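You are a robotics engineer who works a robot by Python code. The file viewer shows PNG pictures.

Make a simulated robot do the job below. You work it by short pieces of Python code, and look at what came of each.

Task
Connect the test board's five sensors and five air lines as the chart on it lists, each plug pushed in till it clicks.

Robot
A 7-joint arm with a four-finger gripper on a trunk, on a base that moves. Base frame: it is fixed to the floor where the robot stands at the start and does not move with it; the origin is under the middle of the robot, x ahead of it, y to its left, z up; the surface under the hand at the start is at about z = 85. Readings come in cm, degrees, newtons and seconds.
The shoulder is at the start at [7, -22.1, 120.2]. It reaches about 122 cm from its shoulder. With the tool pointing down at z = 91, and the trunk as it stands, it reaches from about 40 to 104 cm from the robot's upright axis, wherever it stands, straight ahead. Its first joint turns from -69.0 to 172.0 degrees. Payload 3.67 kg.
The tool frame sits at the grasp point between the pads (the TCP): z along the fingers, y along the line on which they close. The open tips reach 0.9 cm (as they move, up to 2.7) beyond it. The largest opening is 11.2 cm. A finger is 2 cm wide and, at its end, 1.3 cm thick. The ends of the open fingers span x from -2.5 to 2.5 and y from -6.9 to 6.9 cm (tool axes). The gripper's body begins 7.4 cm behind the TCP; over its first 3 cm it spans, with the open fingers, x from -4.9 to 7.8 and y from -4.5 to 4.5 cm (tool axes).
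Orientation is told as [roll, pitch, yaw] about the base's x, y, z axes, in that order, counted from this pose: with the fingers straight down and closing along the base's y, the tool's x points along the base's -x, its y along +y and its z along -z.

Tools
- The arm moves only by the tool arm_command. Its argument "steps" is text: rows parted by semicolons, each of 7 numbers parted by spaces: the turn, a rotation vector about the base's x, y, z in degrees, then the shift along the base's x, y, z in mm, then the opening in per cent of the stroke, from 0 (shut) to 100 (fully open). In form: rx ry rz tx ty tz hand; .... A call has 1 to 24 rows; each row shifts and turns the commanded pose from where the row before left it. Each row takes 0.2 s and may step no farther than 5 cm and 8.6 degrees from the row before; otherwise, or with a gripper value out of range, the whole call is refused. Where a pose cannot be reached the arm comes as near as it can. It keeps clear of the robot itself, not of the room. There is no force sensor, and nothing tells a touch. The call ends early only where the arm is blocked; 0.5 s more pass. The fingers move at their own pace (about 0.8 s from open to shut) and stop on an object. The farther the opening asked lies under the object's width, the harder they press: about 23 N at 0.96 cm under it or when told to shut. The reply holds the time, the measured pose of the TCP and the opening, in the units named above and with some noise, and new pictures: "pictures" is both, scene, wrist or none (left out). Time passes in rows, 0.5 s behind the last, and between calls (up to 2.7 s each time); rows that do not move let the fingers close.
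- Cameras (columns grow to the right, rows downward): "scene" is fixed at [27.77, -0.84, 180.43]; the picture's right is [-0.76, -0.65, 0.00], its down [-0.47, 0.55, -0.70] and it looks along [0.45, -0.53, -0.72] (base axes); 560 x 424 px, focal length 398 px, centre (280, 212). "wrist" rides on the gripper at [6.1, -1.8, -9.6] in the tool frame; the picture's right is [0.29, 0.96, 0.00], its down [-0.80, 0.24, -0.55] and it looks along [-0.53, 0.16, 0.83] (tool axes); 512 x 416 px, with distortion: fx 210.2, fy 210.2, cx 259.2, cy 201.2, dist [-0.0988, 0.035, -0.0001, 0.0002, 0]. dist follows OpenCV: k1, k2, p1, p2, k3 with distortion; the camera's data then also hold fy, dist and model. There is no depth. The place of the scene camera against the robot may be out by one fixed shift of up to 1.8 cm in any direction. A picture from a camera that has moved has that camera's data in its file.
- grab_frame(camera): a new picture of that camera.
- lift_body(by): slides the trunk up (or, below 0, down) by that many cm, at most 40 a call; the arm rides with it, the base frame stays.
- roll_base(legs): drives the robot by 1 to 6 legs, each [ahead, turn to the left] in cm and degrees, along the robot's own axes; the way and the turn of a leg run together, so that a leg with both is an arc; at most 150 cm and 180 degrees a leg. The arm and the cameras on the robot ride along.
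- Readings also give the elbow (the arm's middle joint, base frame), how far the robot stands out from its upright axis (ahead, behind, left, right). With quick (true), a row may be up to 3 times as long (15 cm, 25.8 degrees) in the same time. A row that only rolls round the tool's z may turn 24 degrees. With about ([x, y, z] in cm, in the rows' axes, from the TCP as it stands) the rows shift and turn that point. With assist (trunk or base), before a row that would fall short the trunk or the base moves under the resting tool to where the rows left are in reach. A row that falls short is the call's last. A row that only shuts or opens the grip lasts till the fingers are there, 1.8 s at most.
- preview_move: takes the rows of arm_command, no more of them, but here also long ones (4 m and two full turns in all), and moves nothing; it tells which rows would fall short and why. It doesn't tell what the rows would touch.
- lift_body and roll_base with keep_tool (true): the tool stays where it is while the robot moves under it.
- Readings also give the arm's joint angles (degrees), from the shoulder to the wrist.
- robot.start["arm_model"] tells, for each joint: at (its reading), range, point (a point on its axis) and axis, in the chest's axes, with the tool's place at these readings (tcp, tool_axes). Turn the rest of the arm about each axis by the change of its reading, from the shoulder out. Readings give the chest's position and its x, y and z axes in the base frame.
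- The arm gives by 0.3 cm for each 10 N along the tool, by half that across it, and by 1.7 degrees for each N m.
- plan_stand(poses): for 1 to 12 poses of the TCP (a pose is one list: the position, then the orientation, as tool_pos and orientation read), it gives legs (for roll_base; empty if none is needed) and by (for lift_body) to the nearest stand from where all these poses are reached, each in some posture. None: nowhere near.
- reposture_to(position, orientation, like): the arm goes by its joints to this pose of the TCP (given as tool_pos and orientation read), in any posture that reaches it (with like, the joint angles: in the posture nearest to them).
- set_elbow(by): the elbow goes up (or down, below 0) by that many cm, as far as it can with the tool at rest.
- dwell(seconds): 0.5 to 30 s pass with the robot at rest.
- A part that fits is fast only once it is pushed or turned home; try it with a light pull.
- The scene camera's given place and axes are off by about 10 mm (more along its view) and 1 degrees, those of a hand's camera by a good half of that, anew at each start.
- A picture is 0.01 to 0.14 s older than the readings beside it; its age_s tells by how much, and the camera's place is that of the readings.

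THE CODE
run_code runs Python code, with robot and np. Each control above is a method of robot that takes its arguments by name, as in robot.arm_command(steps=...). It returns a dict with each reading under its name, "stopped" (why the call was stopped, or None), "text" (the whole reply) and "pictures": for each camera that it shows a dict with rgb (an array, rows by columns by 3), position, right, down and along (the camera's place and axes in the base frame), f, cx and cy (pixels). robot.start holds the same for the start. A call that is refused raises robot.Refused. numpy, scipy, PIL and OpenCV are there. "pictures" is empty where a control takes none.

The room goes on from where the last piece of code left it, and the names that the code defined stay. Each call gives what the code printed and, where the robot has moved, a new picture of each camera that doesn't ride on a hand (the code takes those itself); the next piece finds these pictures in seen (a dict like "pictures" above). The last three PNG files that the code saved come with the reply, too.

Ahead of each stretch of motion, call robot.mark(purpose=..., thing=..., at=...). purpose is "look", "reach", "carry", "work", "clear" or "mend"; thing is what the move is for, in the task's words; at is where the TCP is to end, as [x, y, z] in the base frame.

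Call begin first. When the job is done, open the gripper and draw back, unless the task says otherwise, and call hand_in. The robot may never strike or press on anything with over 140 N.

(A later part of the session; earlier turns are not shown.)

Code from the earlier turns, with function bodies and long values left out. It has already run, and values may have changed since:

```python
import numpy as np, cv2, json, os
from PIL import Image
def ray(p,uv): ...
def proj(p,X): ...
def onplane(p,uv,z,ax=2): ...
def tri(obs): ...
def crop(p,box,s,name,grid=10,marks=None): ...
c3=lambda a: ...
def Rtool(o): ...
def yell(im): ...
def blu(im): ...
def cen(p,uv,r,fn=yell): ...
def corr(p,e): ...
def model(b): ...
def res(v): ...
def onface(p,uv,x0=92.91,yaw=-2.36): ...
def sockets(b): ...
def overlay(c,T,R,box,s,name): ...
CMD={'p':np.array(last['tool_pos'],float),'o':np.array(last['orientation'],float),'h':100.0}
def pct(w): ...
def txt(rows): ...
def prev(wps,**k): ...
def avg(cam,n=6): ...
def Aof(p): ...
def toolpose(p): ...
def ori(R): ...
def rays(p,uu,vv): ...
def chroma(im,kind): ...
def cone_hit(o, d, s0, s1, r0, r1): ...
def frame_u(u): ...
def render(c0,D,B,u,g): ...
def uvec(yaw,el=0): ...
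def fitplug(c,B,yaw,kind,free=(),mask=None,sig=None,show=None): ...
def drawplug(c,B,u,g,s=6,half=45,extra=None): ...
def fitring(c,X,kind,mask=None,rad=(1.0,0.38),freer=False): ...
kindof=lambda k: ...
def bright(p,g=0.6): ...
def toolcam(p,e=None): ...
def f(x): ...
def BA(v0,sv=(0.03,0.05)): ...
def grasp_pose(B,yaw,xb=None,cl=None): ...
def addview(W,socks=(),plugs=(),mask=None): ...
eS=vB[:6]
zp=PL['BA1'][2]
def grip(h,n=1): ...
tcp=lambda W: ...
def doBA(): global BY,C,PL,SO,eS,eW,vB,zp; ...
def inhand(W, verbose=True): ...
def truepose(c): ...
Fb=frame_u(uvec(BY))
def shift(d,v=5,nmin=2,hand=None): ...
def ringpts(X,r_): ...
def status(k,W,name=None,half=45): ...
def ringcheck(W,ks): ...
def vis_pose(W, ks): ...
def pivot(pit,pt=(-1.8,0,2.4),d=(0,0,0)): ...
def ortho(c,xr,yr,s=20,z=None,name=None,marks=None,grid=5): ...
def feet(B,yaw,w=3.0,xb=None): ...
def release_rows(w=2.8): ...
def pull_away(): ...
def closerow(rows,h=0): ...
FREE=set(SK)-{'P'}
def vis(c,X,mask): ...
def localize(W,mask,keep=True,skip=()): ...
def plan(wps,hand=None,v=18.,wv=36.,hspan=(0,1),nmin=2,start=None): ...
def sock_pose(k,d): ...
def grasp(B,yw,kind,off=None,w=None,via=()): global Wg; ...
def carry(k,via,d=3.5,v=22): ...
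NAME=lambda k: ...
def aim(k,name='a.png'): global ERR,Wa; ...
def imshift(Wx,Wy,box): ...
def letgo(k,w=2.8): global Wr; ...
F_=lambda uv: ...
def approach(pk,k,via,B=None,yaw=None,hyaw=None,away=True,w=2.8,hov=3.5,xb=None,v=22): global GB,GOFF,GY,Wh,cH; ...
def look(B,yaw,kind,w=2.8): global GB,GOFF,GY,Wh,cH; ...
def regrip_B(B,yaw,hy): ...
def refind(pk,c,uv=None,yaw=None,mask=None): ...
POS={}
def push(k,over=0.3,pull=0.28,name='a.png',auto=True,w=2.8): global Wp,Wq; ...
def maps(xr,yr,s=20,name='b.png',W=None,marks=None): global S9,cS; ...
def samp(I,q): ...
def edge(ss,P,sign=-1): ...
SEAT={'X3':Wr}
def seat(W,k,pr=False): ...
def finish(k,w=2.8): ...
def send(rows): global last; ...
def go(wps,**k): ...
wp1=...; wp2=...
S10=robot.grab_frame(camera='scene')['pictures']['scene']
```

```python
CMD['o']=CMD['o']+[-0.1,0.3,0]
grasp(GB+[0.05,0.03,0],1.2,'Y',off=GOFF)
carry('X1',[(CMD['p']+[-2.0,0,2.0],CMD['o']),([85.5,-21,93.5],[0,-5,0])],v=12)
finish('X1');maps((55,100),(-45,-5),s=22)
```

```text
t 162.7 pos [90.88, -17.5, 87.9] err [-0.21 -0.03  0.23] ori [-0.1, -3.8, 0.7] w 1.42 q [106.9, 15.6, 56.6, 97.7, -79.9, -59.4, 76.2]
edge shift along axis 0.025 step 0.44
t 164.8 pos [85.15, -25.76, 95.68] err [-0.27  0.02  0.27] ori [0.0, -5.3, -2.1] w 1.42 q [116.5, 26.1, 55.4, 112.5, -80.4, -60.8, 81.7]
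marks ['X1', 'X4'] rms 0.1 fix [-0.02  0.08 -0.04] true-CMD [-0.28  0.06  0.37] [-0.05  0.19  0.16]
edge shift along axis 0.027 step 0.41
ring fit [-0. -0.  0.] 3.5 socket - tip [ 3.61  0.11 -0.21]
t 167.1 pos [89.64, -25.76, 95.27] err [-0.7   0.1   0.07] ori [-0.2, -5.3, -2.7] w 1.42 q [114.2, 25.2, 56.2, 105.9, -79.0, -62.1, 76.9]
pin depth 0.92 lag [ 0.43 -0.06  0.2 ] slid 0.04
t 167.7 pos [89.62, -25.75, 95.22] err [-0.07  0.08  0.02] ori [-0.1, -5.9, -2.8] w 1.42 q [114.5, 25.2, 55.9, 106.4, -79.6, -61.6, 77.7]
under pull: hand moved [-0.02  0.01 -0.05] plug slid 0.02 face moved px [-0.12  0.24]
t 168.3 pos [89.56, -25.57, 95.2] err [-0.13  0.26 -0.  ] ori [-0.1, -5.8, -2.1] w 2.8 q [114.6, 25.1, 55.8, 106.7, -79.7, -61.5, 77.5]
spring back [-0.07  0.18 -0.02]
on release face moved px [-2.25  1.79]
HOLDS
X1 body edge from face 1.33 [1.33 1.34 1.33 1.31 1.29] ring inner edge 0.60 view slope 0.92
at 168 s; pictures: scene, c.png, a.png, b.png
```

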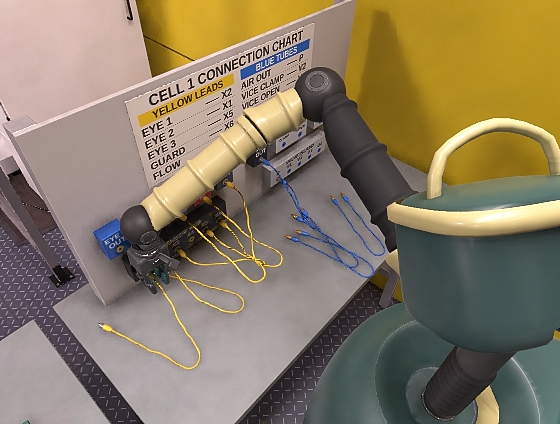

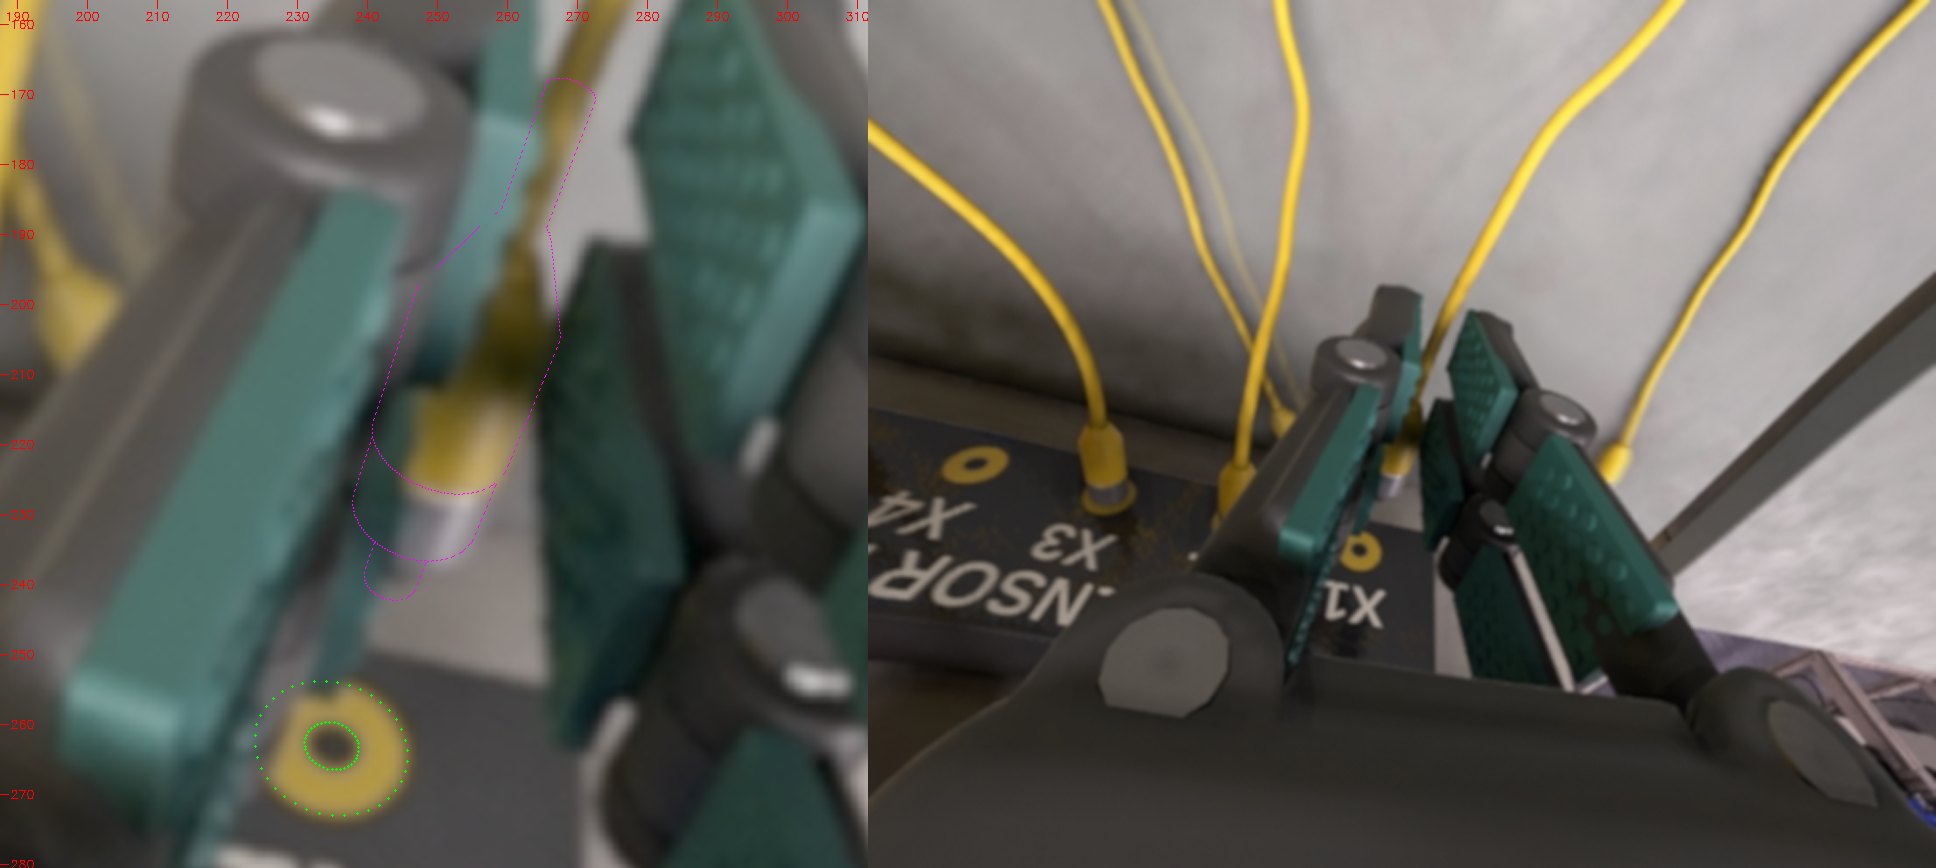

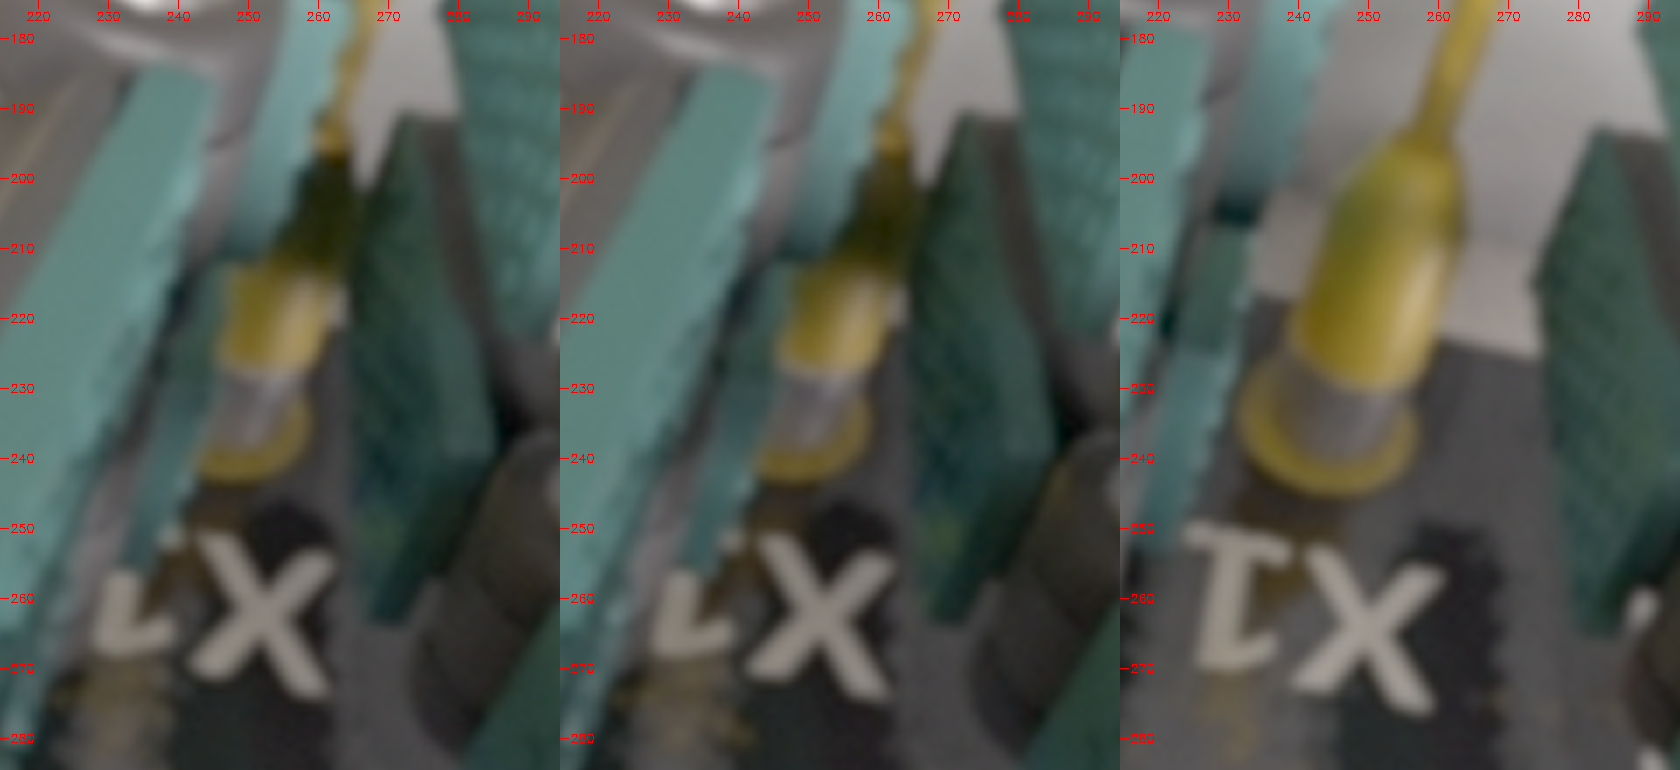

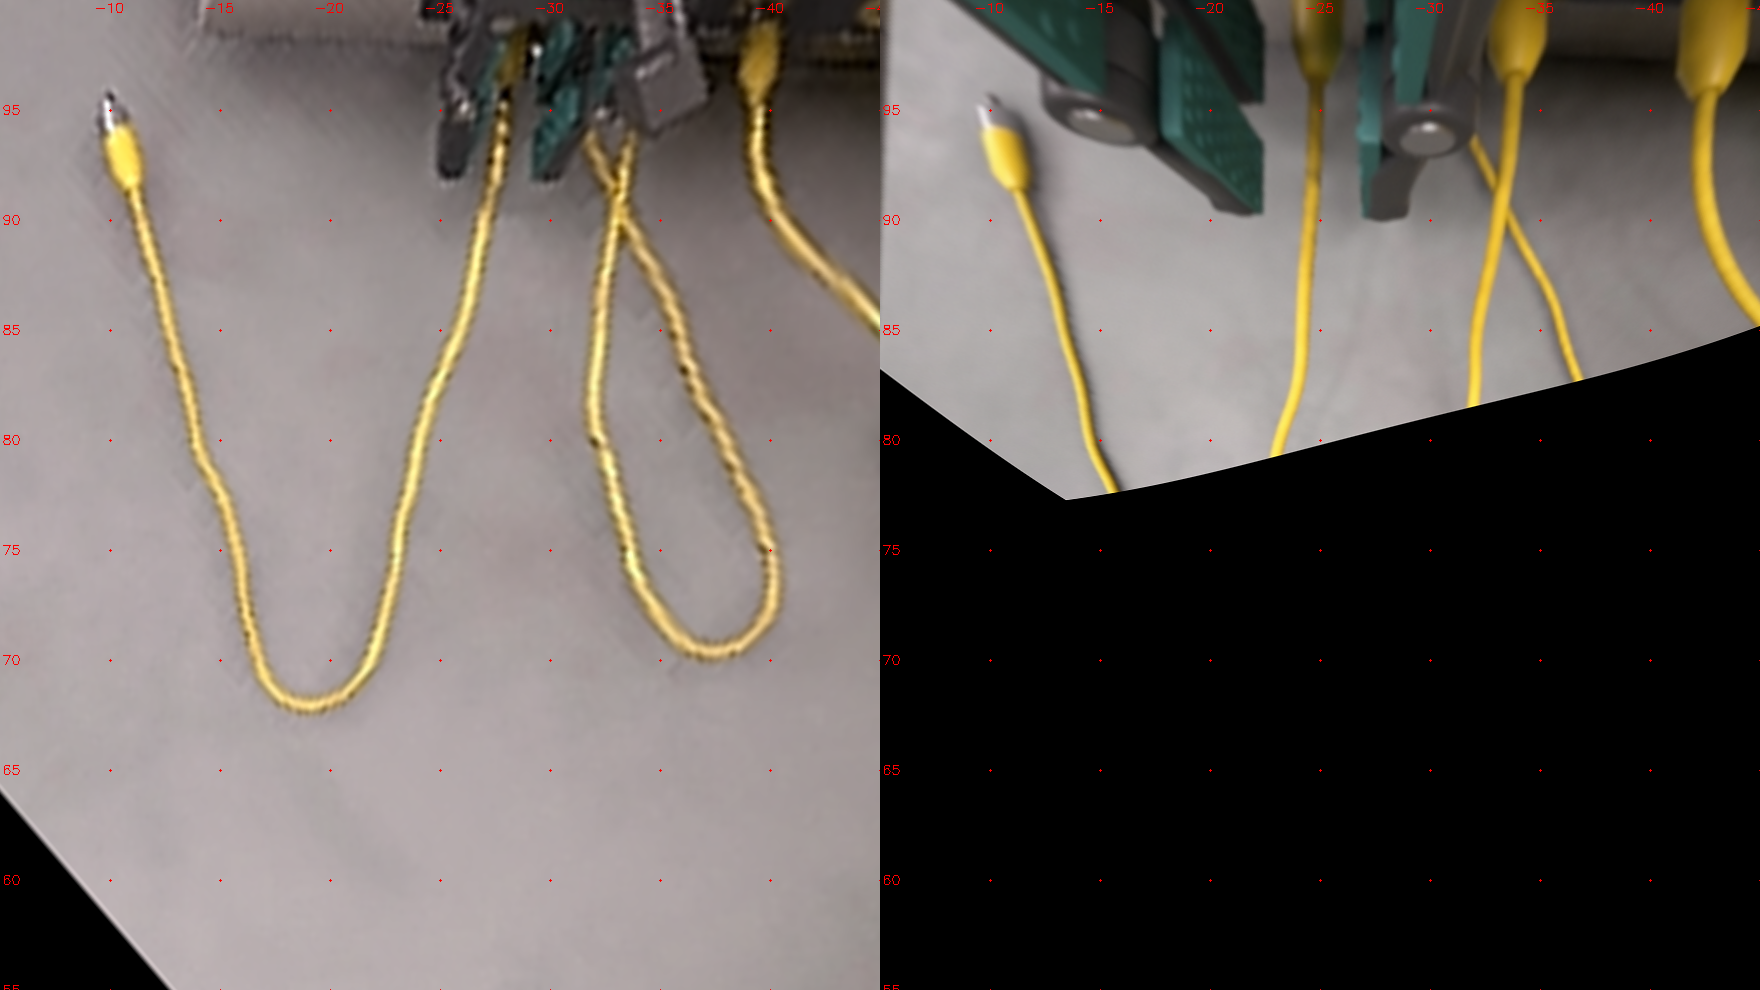

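```python
OFF=np.array([-0.16,0.14,0.16])
robot.mark(purpose='mend',thing='yellow lead of X2, whose free plug slid under the hub',at=[62.5,-34,87.9])
go([pull_away(),([80,-30,100],[0,-4,3]),([75.5,-36,93.5],[0,-4,8])],v=18,hand=pct(0.6),hspan=(0.35,0.8))
W=avg('wrist');crop(W,(0,0,512,416),2.5,'a.png',grid=50);maps((60,100),(-52,-20),s=24,W=W)
```

```text
t 170.6 pos [75.24, -35.84, 93.73] err [-0.26  0.16  0.23] ori [0.0, -3.9, 7.7] w 0.53 q [119.5, 39.3, 50.3, 129.0, -88.2, -60.1, 76.3]
at 171 s; pictures: scene, a.png, b.png
```

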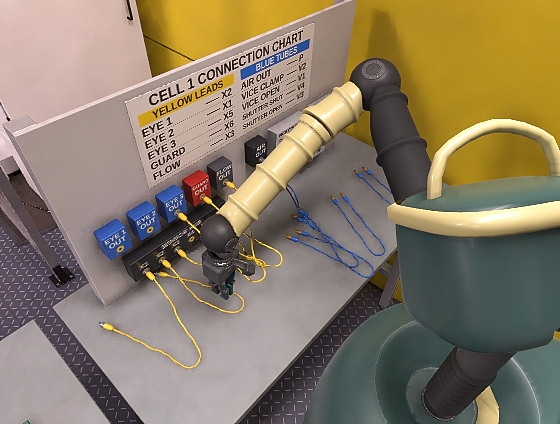

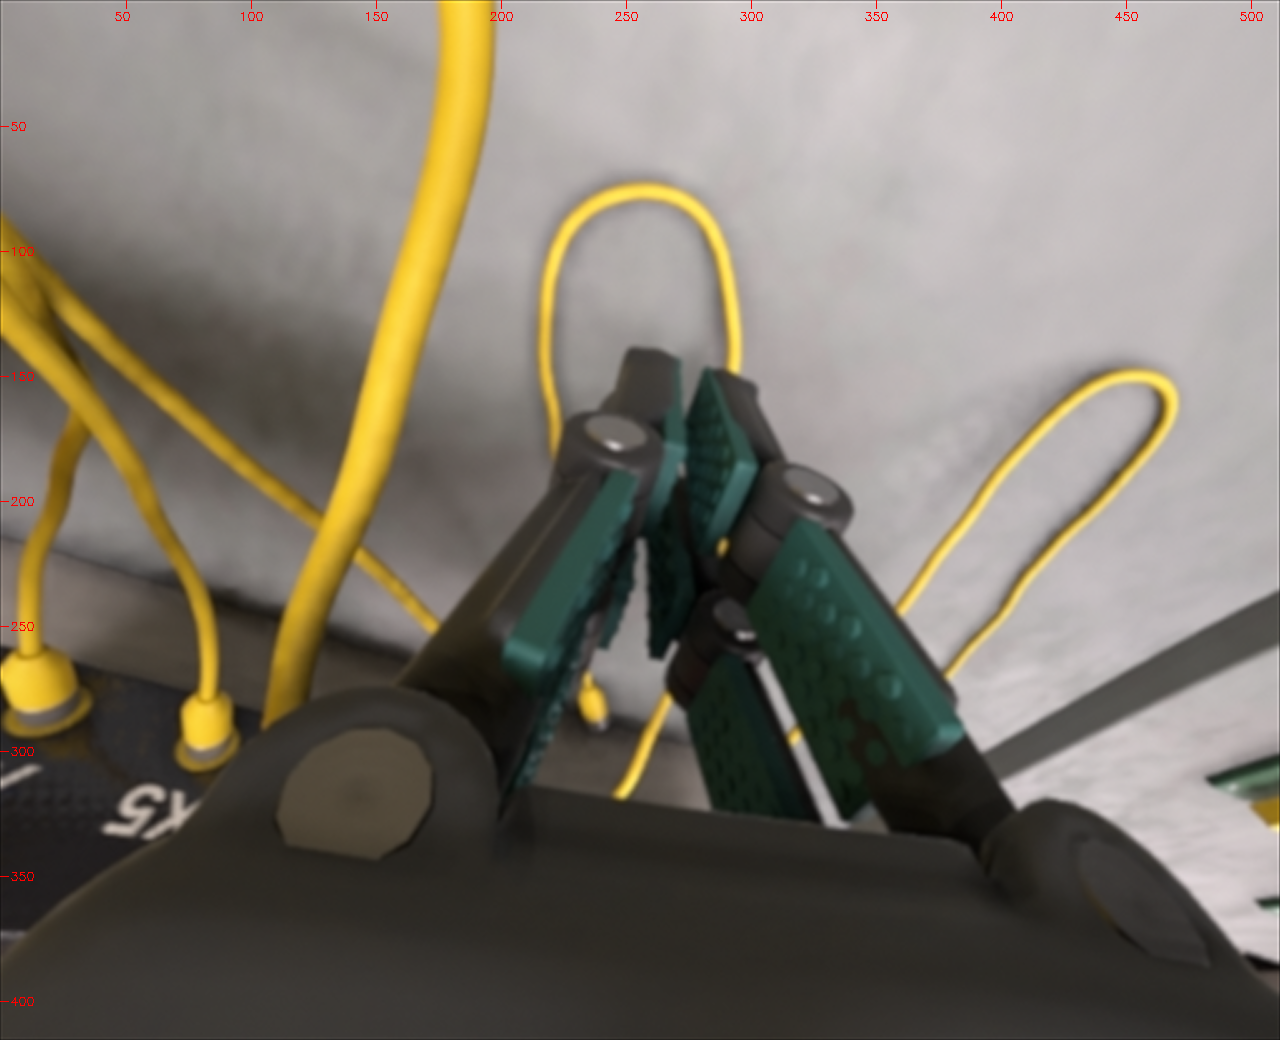

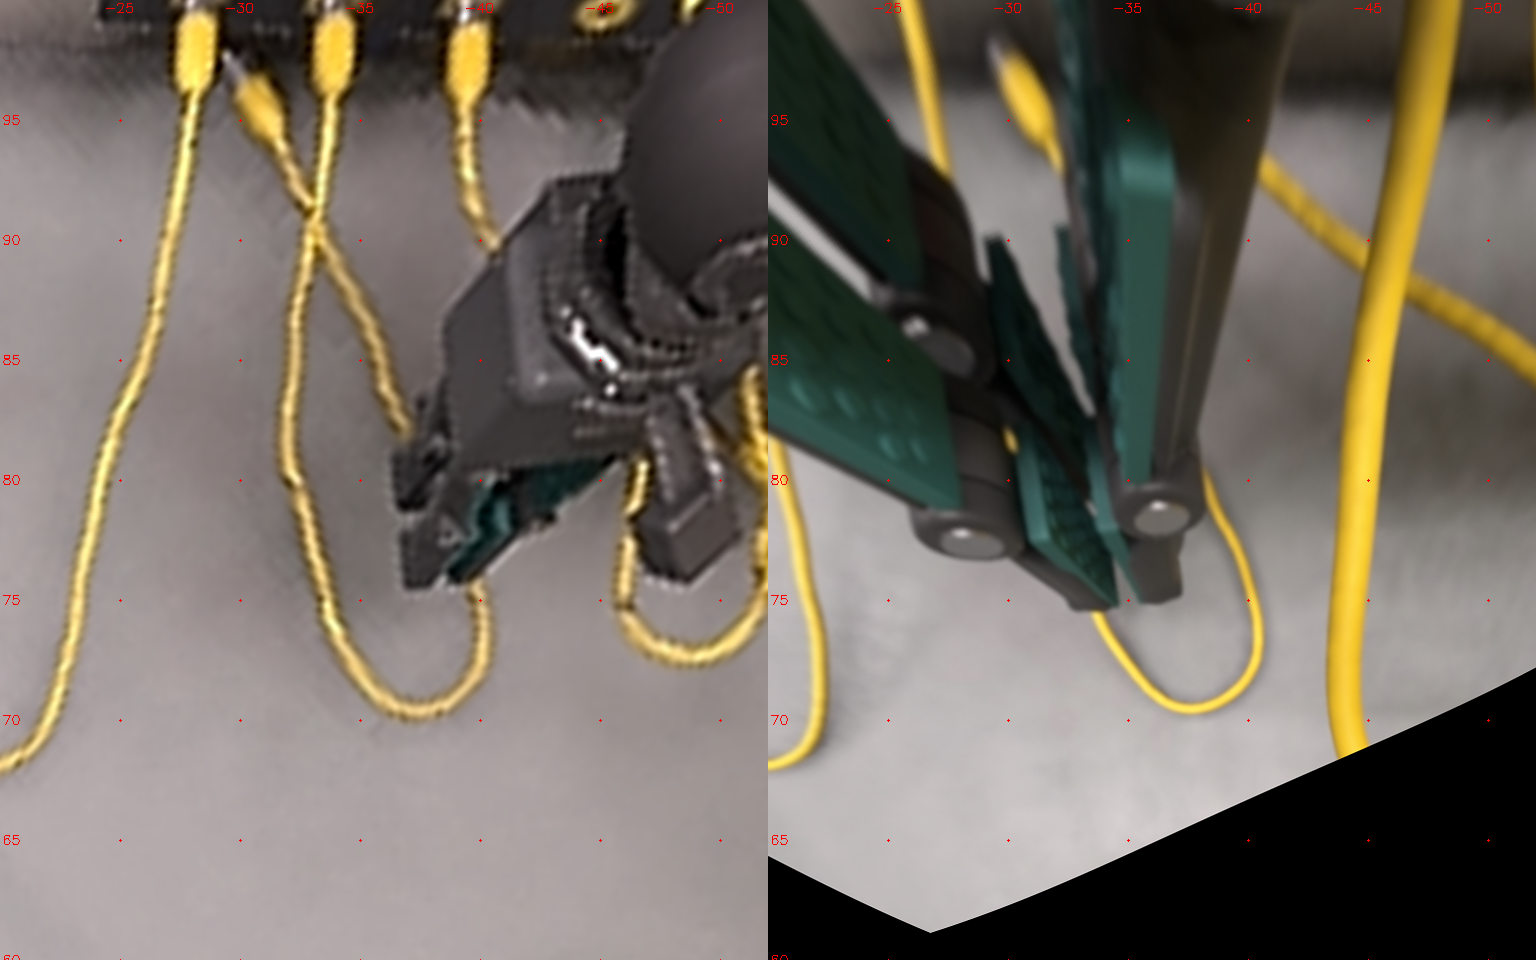

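```python
z=87.9-OFF[2]
go([([75.1,-36.7,z+0.8],[0,-4,12]),([74.2,-36.8,z],[0,-4,11]),([69,-35.8,z],[0,-4,2]),([64.5,-34.8,z],[0,-4,-3])],v=9,hand=pct(3.6),hspan=(0.55,0.9))
W=avg('wrist');crop(W,(0,0,512,416),2.5,'a.png',grid=50);maps((55,97),(-52,-20),s=22,W=W)
```

```text
t 173.3 pos [64.48, -34.6, 87.98] err [-0.02  0.2   0.24] ori [0.0, -4.2, -3.3] w 3.62 q [113.9, 36.8, 48.7, 140.4, -102.5, -59.9, 106.1]
at 174 s; pictures: scene, a.png, b.png
```

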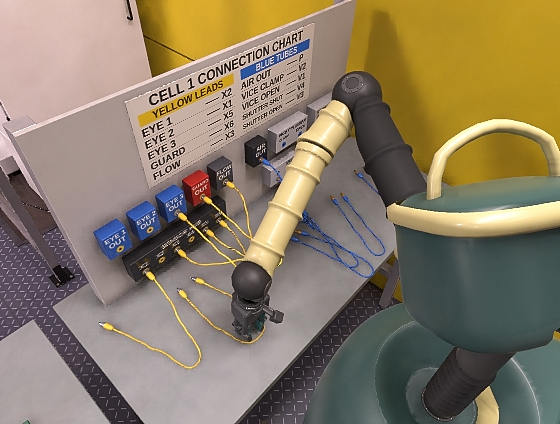

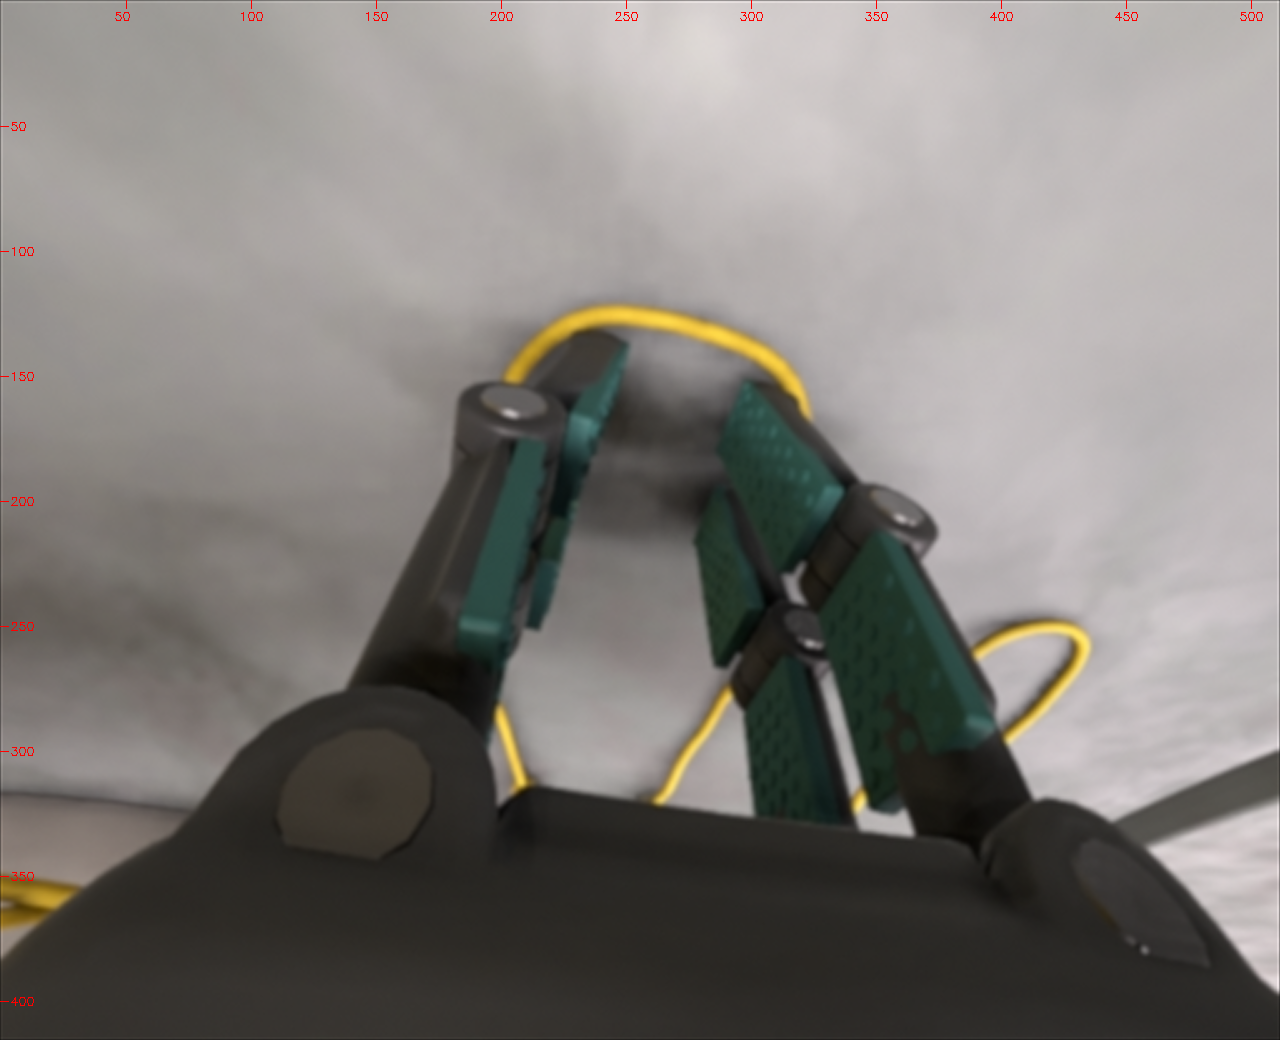

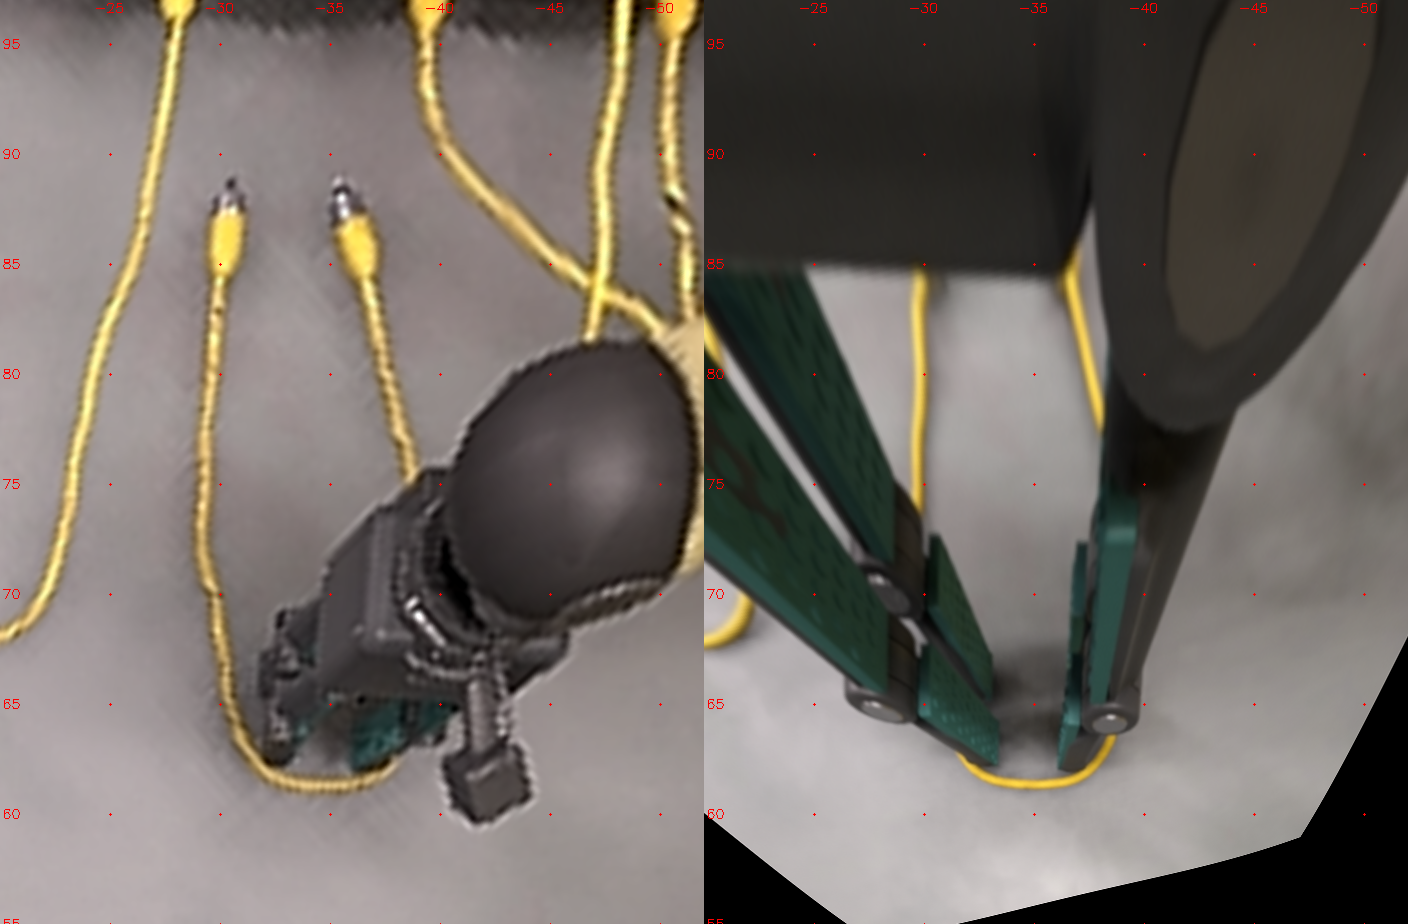

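```python
FREE.add('X2');z=CMD['p'][2]+0.1
robot.mark(purpose='mend',thing='yellow lead pulled out of X2',at=[59.5,-27.5,88])
go([([62,-32,z],[0,-3.5,-8]),([59.5,-27.5,z],[0,-3,-14])],v=9)
S9=avg('scene');cS=corr(S9,eS);ortho(cS,(52,97),(-50,-8),s=22,z=zp,name='a.png');crop(S9,(90,190,300,380),6,'b.png',grid=20)
```

```text
t 175.9 pos [59.35, -27.4, 88.16] err [-0.15  0.1   0.32] ori [-0.2, -3.2, -14.3] w 3.56 q [109.7, 26.1, 55.6, 141.7, -101.5, -62.8, 129.6]
at 176 s; pictures: scene, a.png, b.png
```

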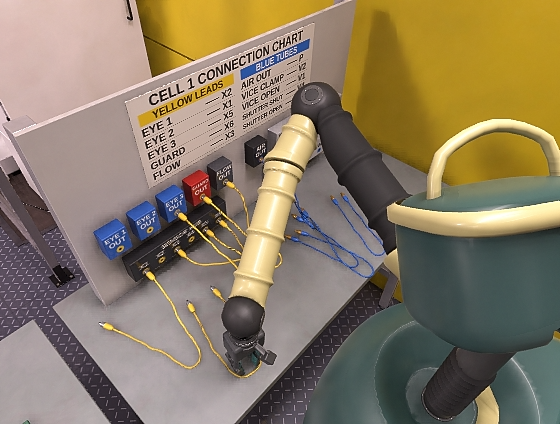

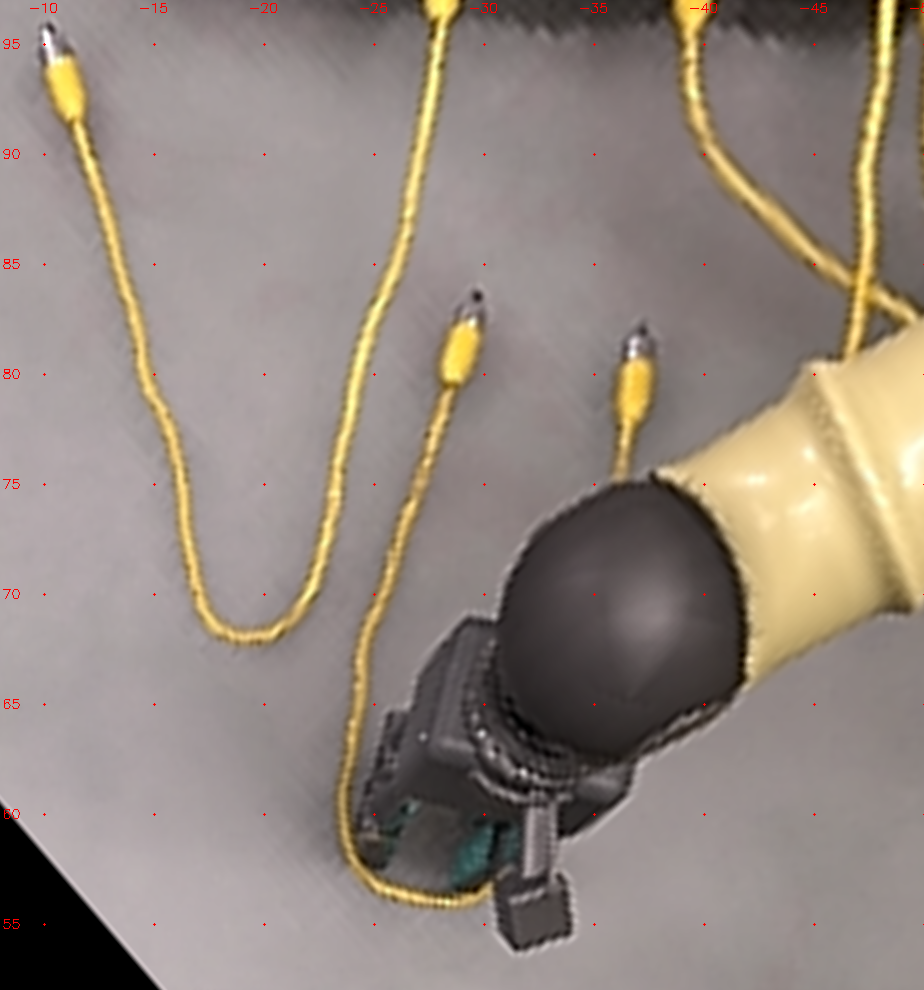

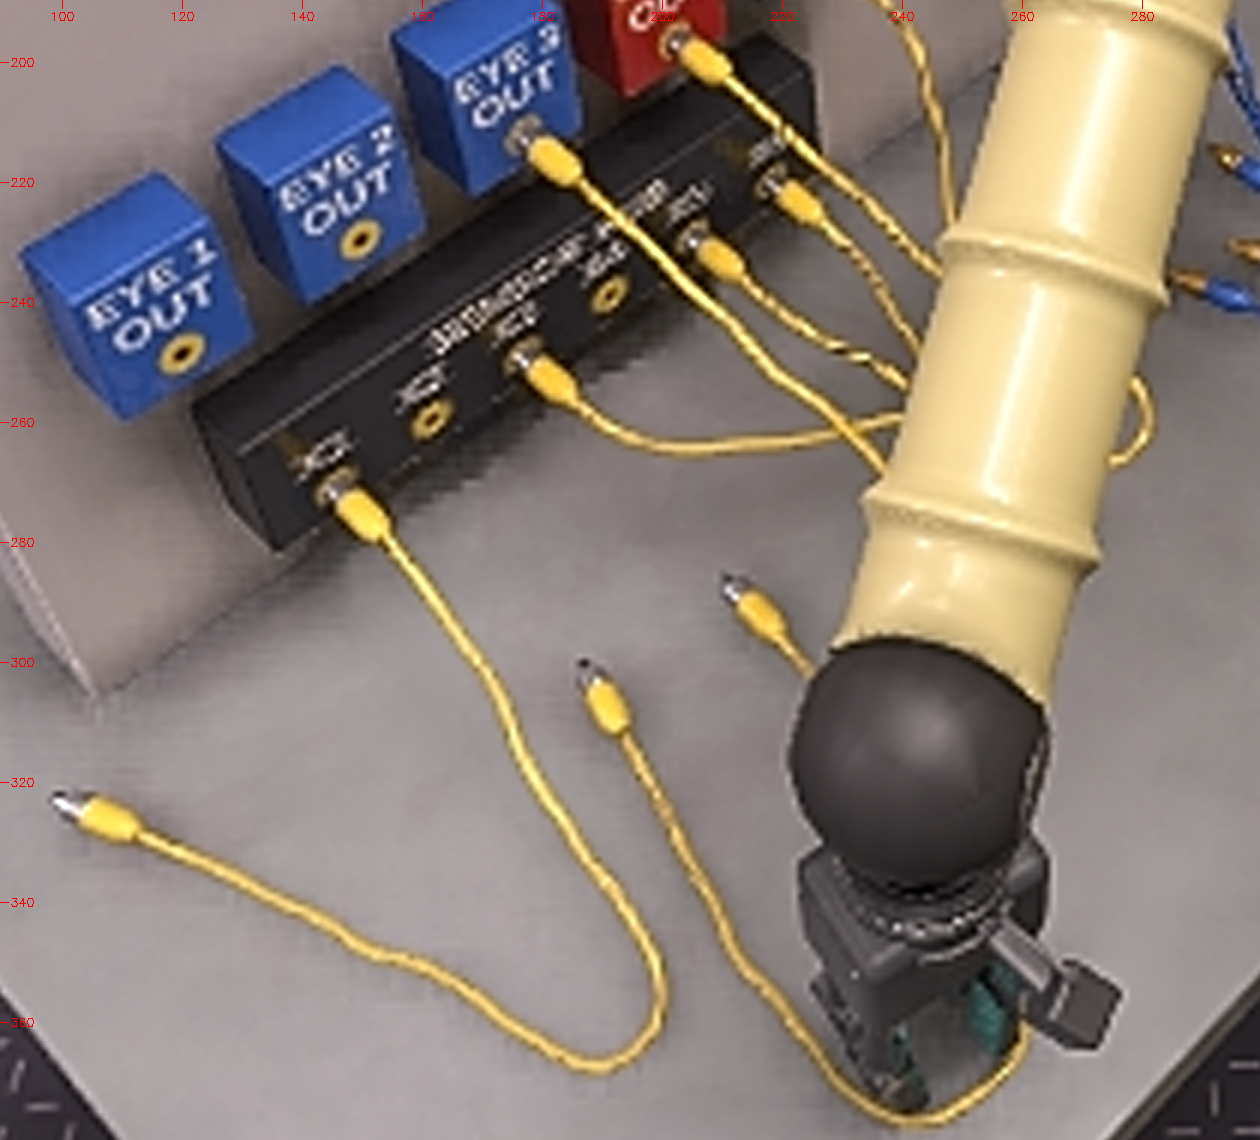

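```python
B,yw=refind('YE1',cS,uv=proj(cS,[80.7,-28.9,zp]),yaw=-14);POS['YE2']=refind('YE2',cS,uv=proj(cS,[79.2,-36.8,zp]),yaw=-8)
approach('YE1','X2',[(CMD['p']+[1.5,0,3.2],[0,-4,-14])],B=B,yaw=yw,away=False,v=18)
```

```text
YE1 [ 81.93 -29.11  85.61] -14.8 0.148
YE2 [ 80.27 -36.99  85.61] -8.7 0.162
t 178.3 pos [78.82, -28.26, 91.31] err [-0.01  0.13  0.08] ori [-0.2, -3.8, -15.2] w 2.81 q [111.8, 30.4, 56.8, 120.7, -88.1, -63.2, 102.0]
no landmarks
plug [ 81.92 -29.23  85.61] moved [-0.   -0.13  0.  ] yaw -17.7 fit 0.058 GOFF [-0.12  0.09  0.2 ]
at 178 s; pictures: scene, b.png
```

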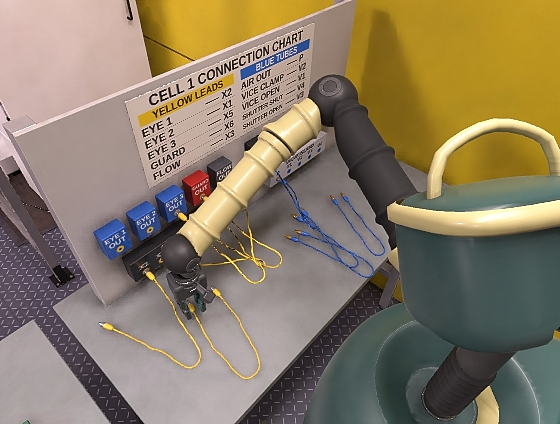

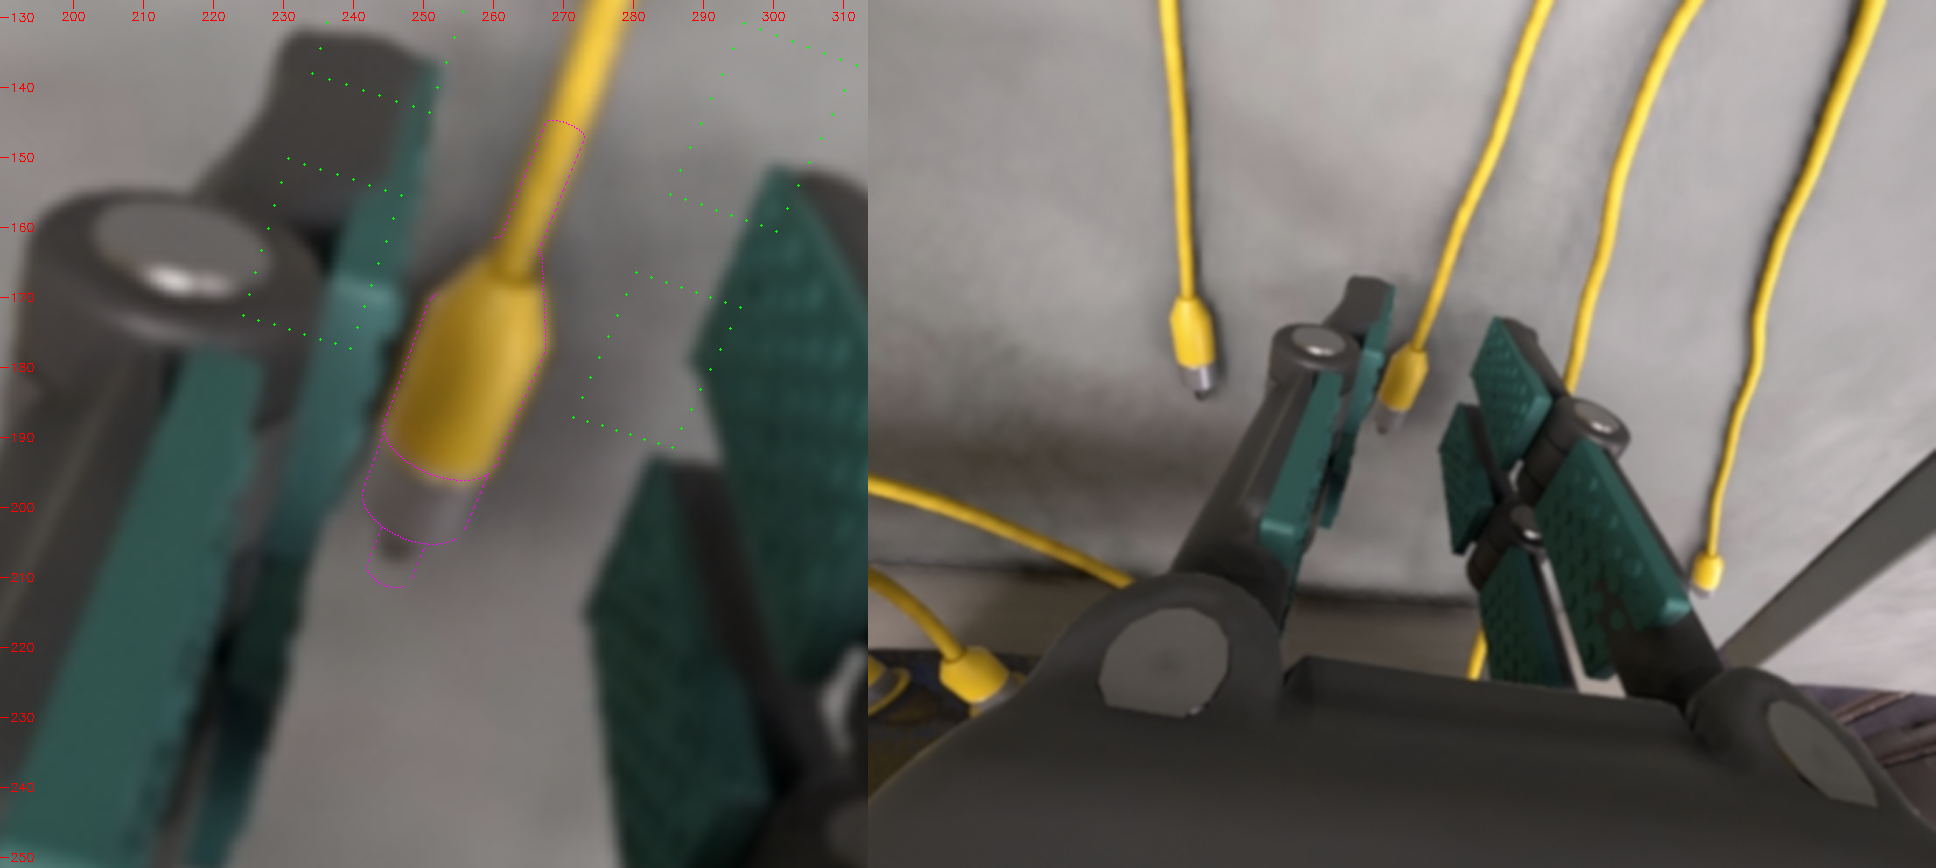

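```python
grasp(GB,GY,'Y',off=GOFF)
carry('X2',[([80,-29.3,92],[0,-4,-12])],v=14)
aim('X2','c.png')
assert abs(ERR[1])<0.45 and abs(ERR[2])<0.4 and 3.0<ERR[0]<4.0
robot.mark(purpose='work',thing=NAME('X2'),at=sock_pose('X2',-1.1)[0].round(1).tolist())
p0=CMD['p'].copy();o=CMD['o'].copy();seq=[]
go([(p0+Fb@[ERR[0]*0.5,ERR[1],ERR[2]],o),(p0+Fb@[ERR[0]+0.45,ERR[1],ERR[2]],o)],v=4.5);seq.append(avg('wrist',4))
for i in range(4):
    shift([0.22,0,0],v=2,nmin=1);seq.append(avg('wrist',4));print('   step',i,'face px',imshift(seq[-2],seq[-1],(240,247,263,276)),'plug',round(inhand(seq[-1],False),3))
Image.fromarray(np.hstack([crop(bright(W,0.6),(225,200,280,280),7,None) for W in seq])).save('a.png')
```

```text
t 179.8 pos [78.69, -28.14, 87.85] err [-0.14  0.17  0.16] ori [0.1, -4.1, -17.9] w 1.41 q [109.1, 29.5, 55.2, 120.2, -91.7, -61.3, 106.4]
edge shift along axis -0.111 step 0.59
t 181.5 pos [85.14, -30.84, 95.54] err [-0.11  0.09  0.14] ori [-0.4, -5.6, -2.3] w 1.41 q [113.9, 33.3, 57.9, 115.0, -84.6, -65.0, 80.2]
marks ['X2', 'X4'] rms 0.27 fix [-0.05  0.18  0.01] true-CMD [-0.17  0.13  0.2 ] [-0.37 -0.09 -0.2 ]
edge shift along axis -0.1 step 0.47
ring fit [-0.   -0.01  0.01] 3.7 socket - tip [ 3.61  0.03 -0.04]
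t 183.5 pos [89.15, -30.98, 95.58] err [-0.16  0.07  0.22] ori [-0.4, -5.5, -2.5] w 1.41 q [112.7, 32.1, 58.4, 109.3, -82.9, -65.3, 75.6]
t 183.9 pos [89.21, -30.96, 95.58] err [-0.32  0.09  0.22] ori [-0.4, -5.4, -2.3] w 1.41 q [112.7, 32.1, 58.3, 109.2, -82.8, -65.3, 75.2]
   step 0 face px [ 0.47 -0.94] plug -0.085
t 184.4 pos [89.28, -31.0, 95.6] err [-0.47  0.06  0.24] ori [-0.2, -5.3, -2.4] w 1.41 q [112.6, 32.1, 58.3, 109.0, -82.7, -65.2, 75.0]
   step 1 face px [ 0.28 -0.86] plug -0.084
t 185.1 pos [89.54, -30.92, 95.58] err [-0.43  0.15  0.22] ori [-0.1, -5.4, -2.3] w 1.41 q [112.6, 32.1, 58.3, 108.7, -82.6, -65.1, 74.7]
   step 2 face px [ 1.01 -2.03] plug -0.085
t 185.7 pos [89.77, -31.0, 95.58] err [-0.42  0.08  0.22] ori [-0.3, -5.3, -2.5] w 1.41 q [112.5, 31.9, 58.3, 108.3, -82.4, -65.1, 74.6]
   step 3 face px [ 0.56 -1.94] plug -0.097
at 186 s; pictures: scene, c.png, a.png
```

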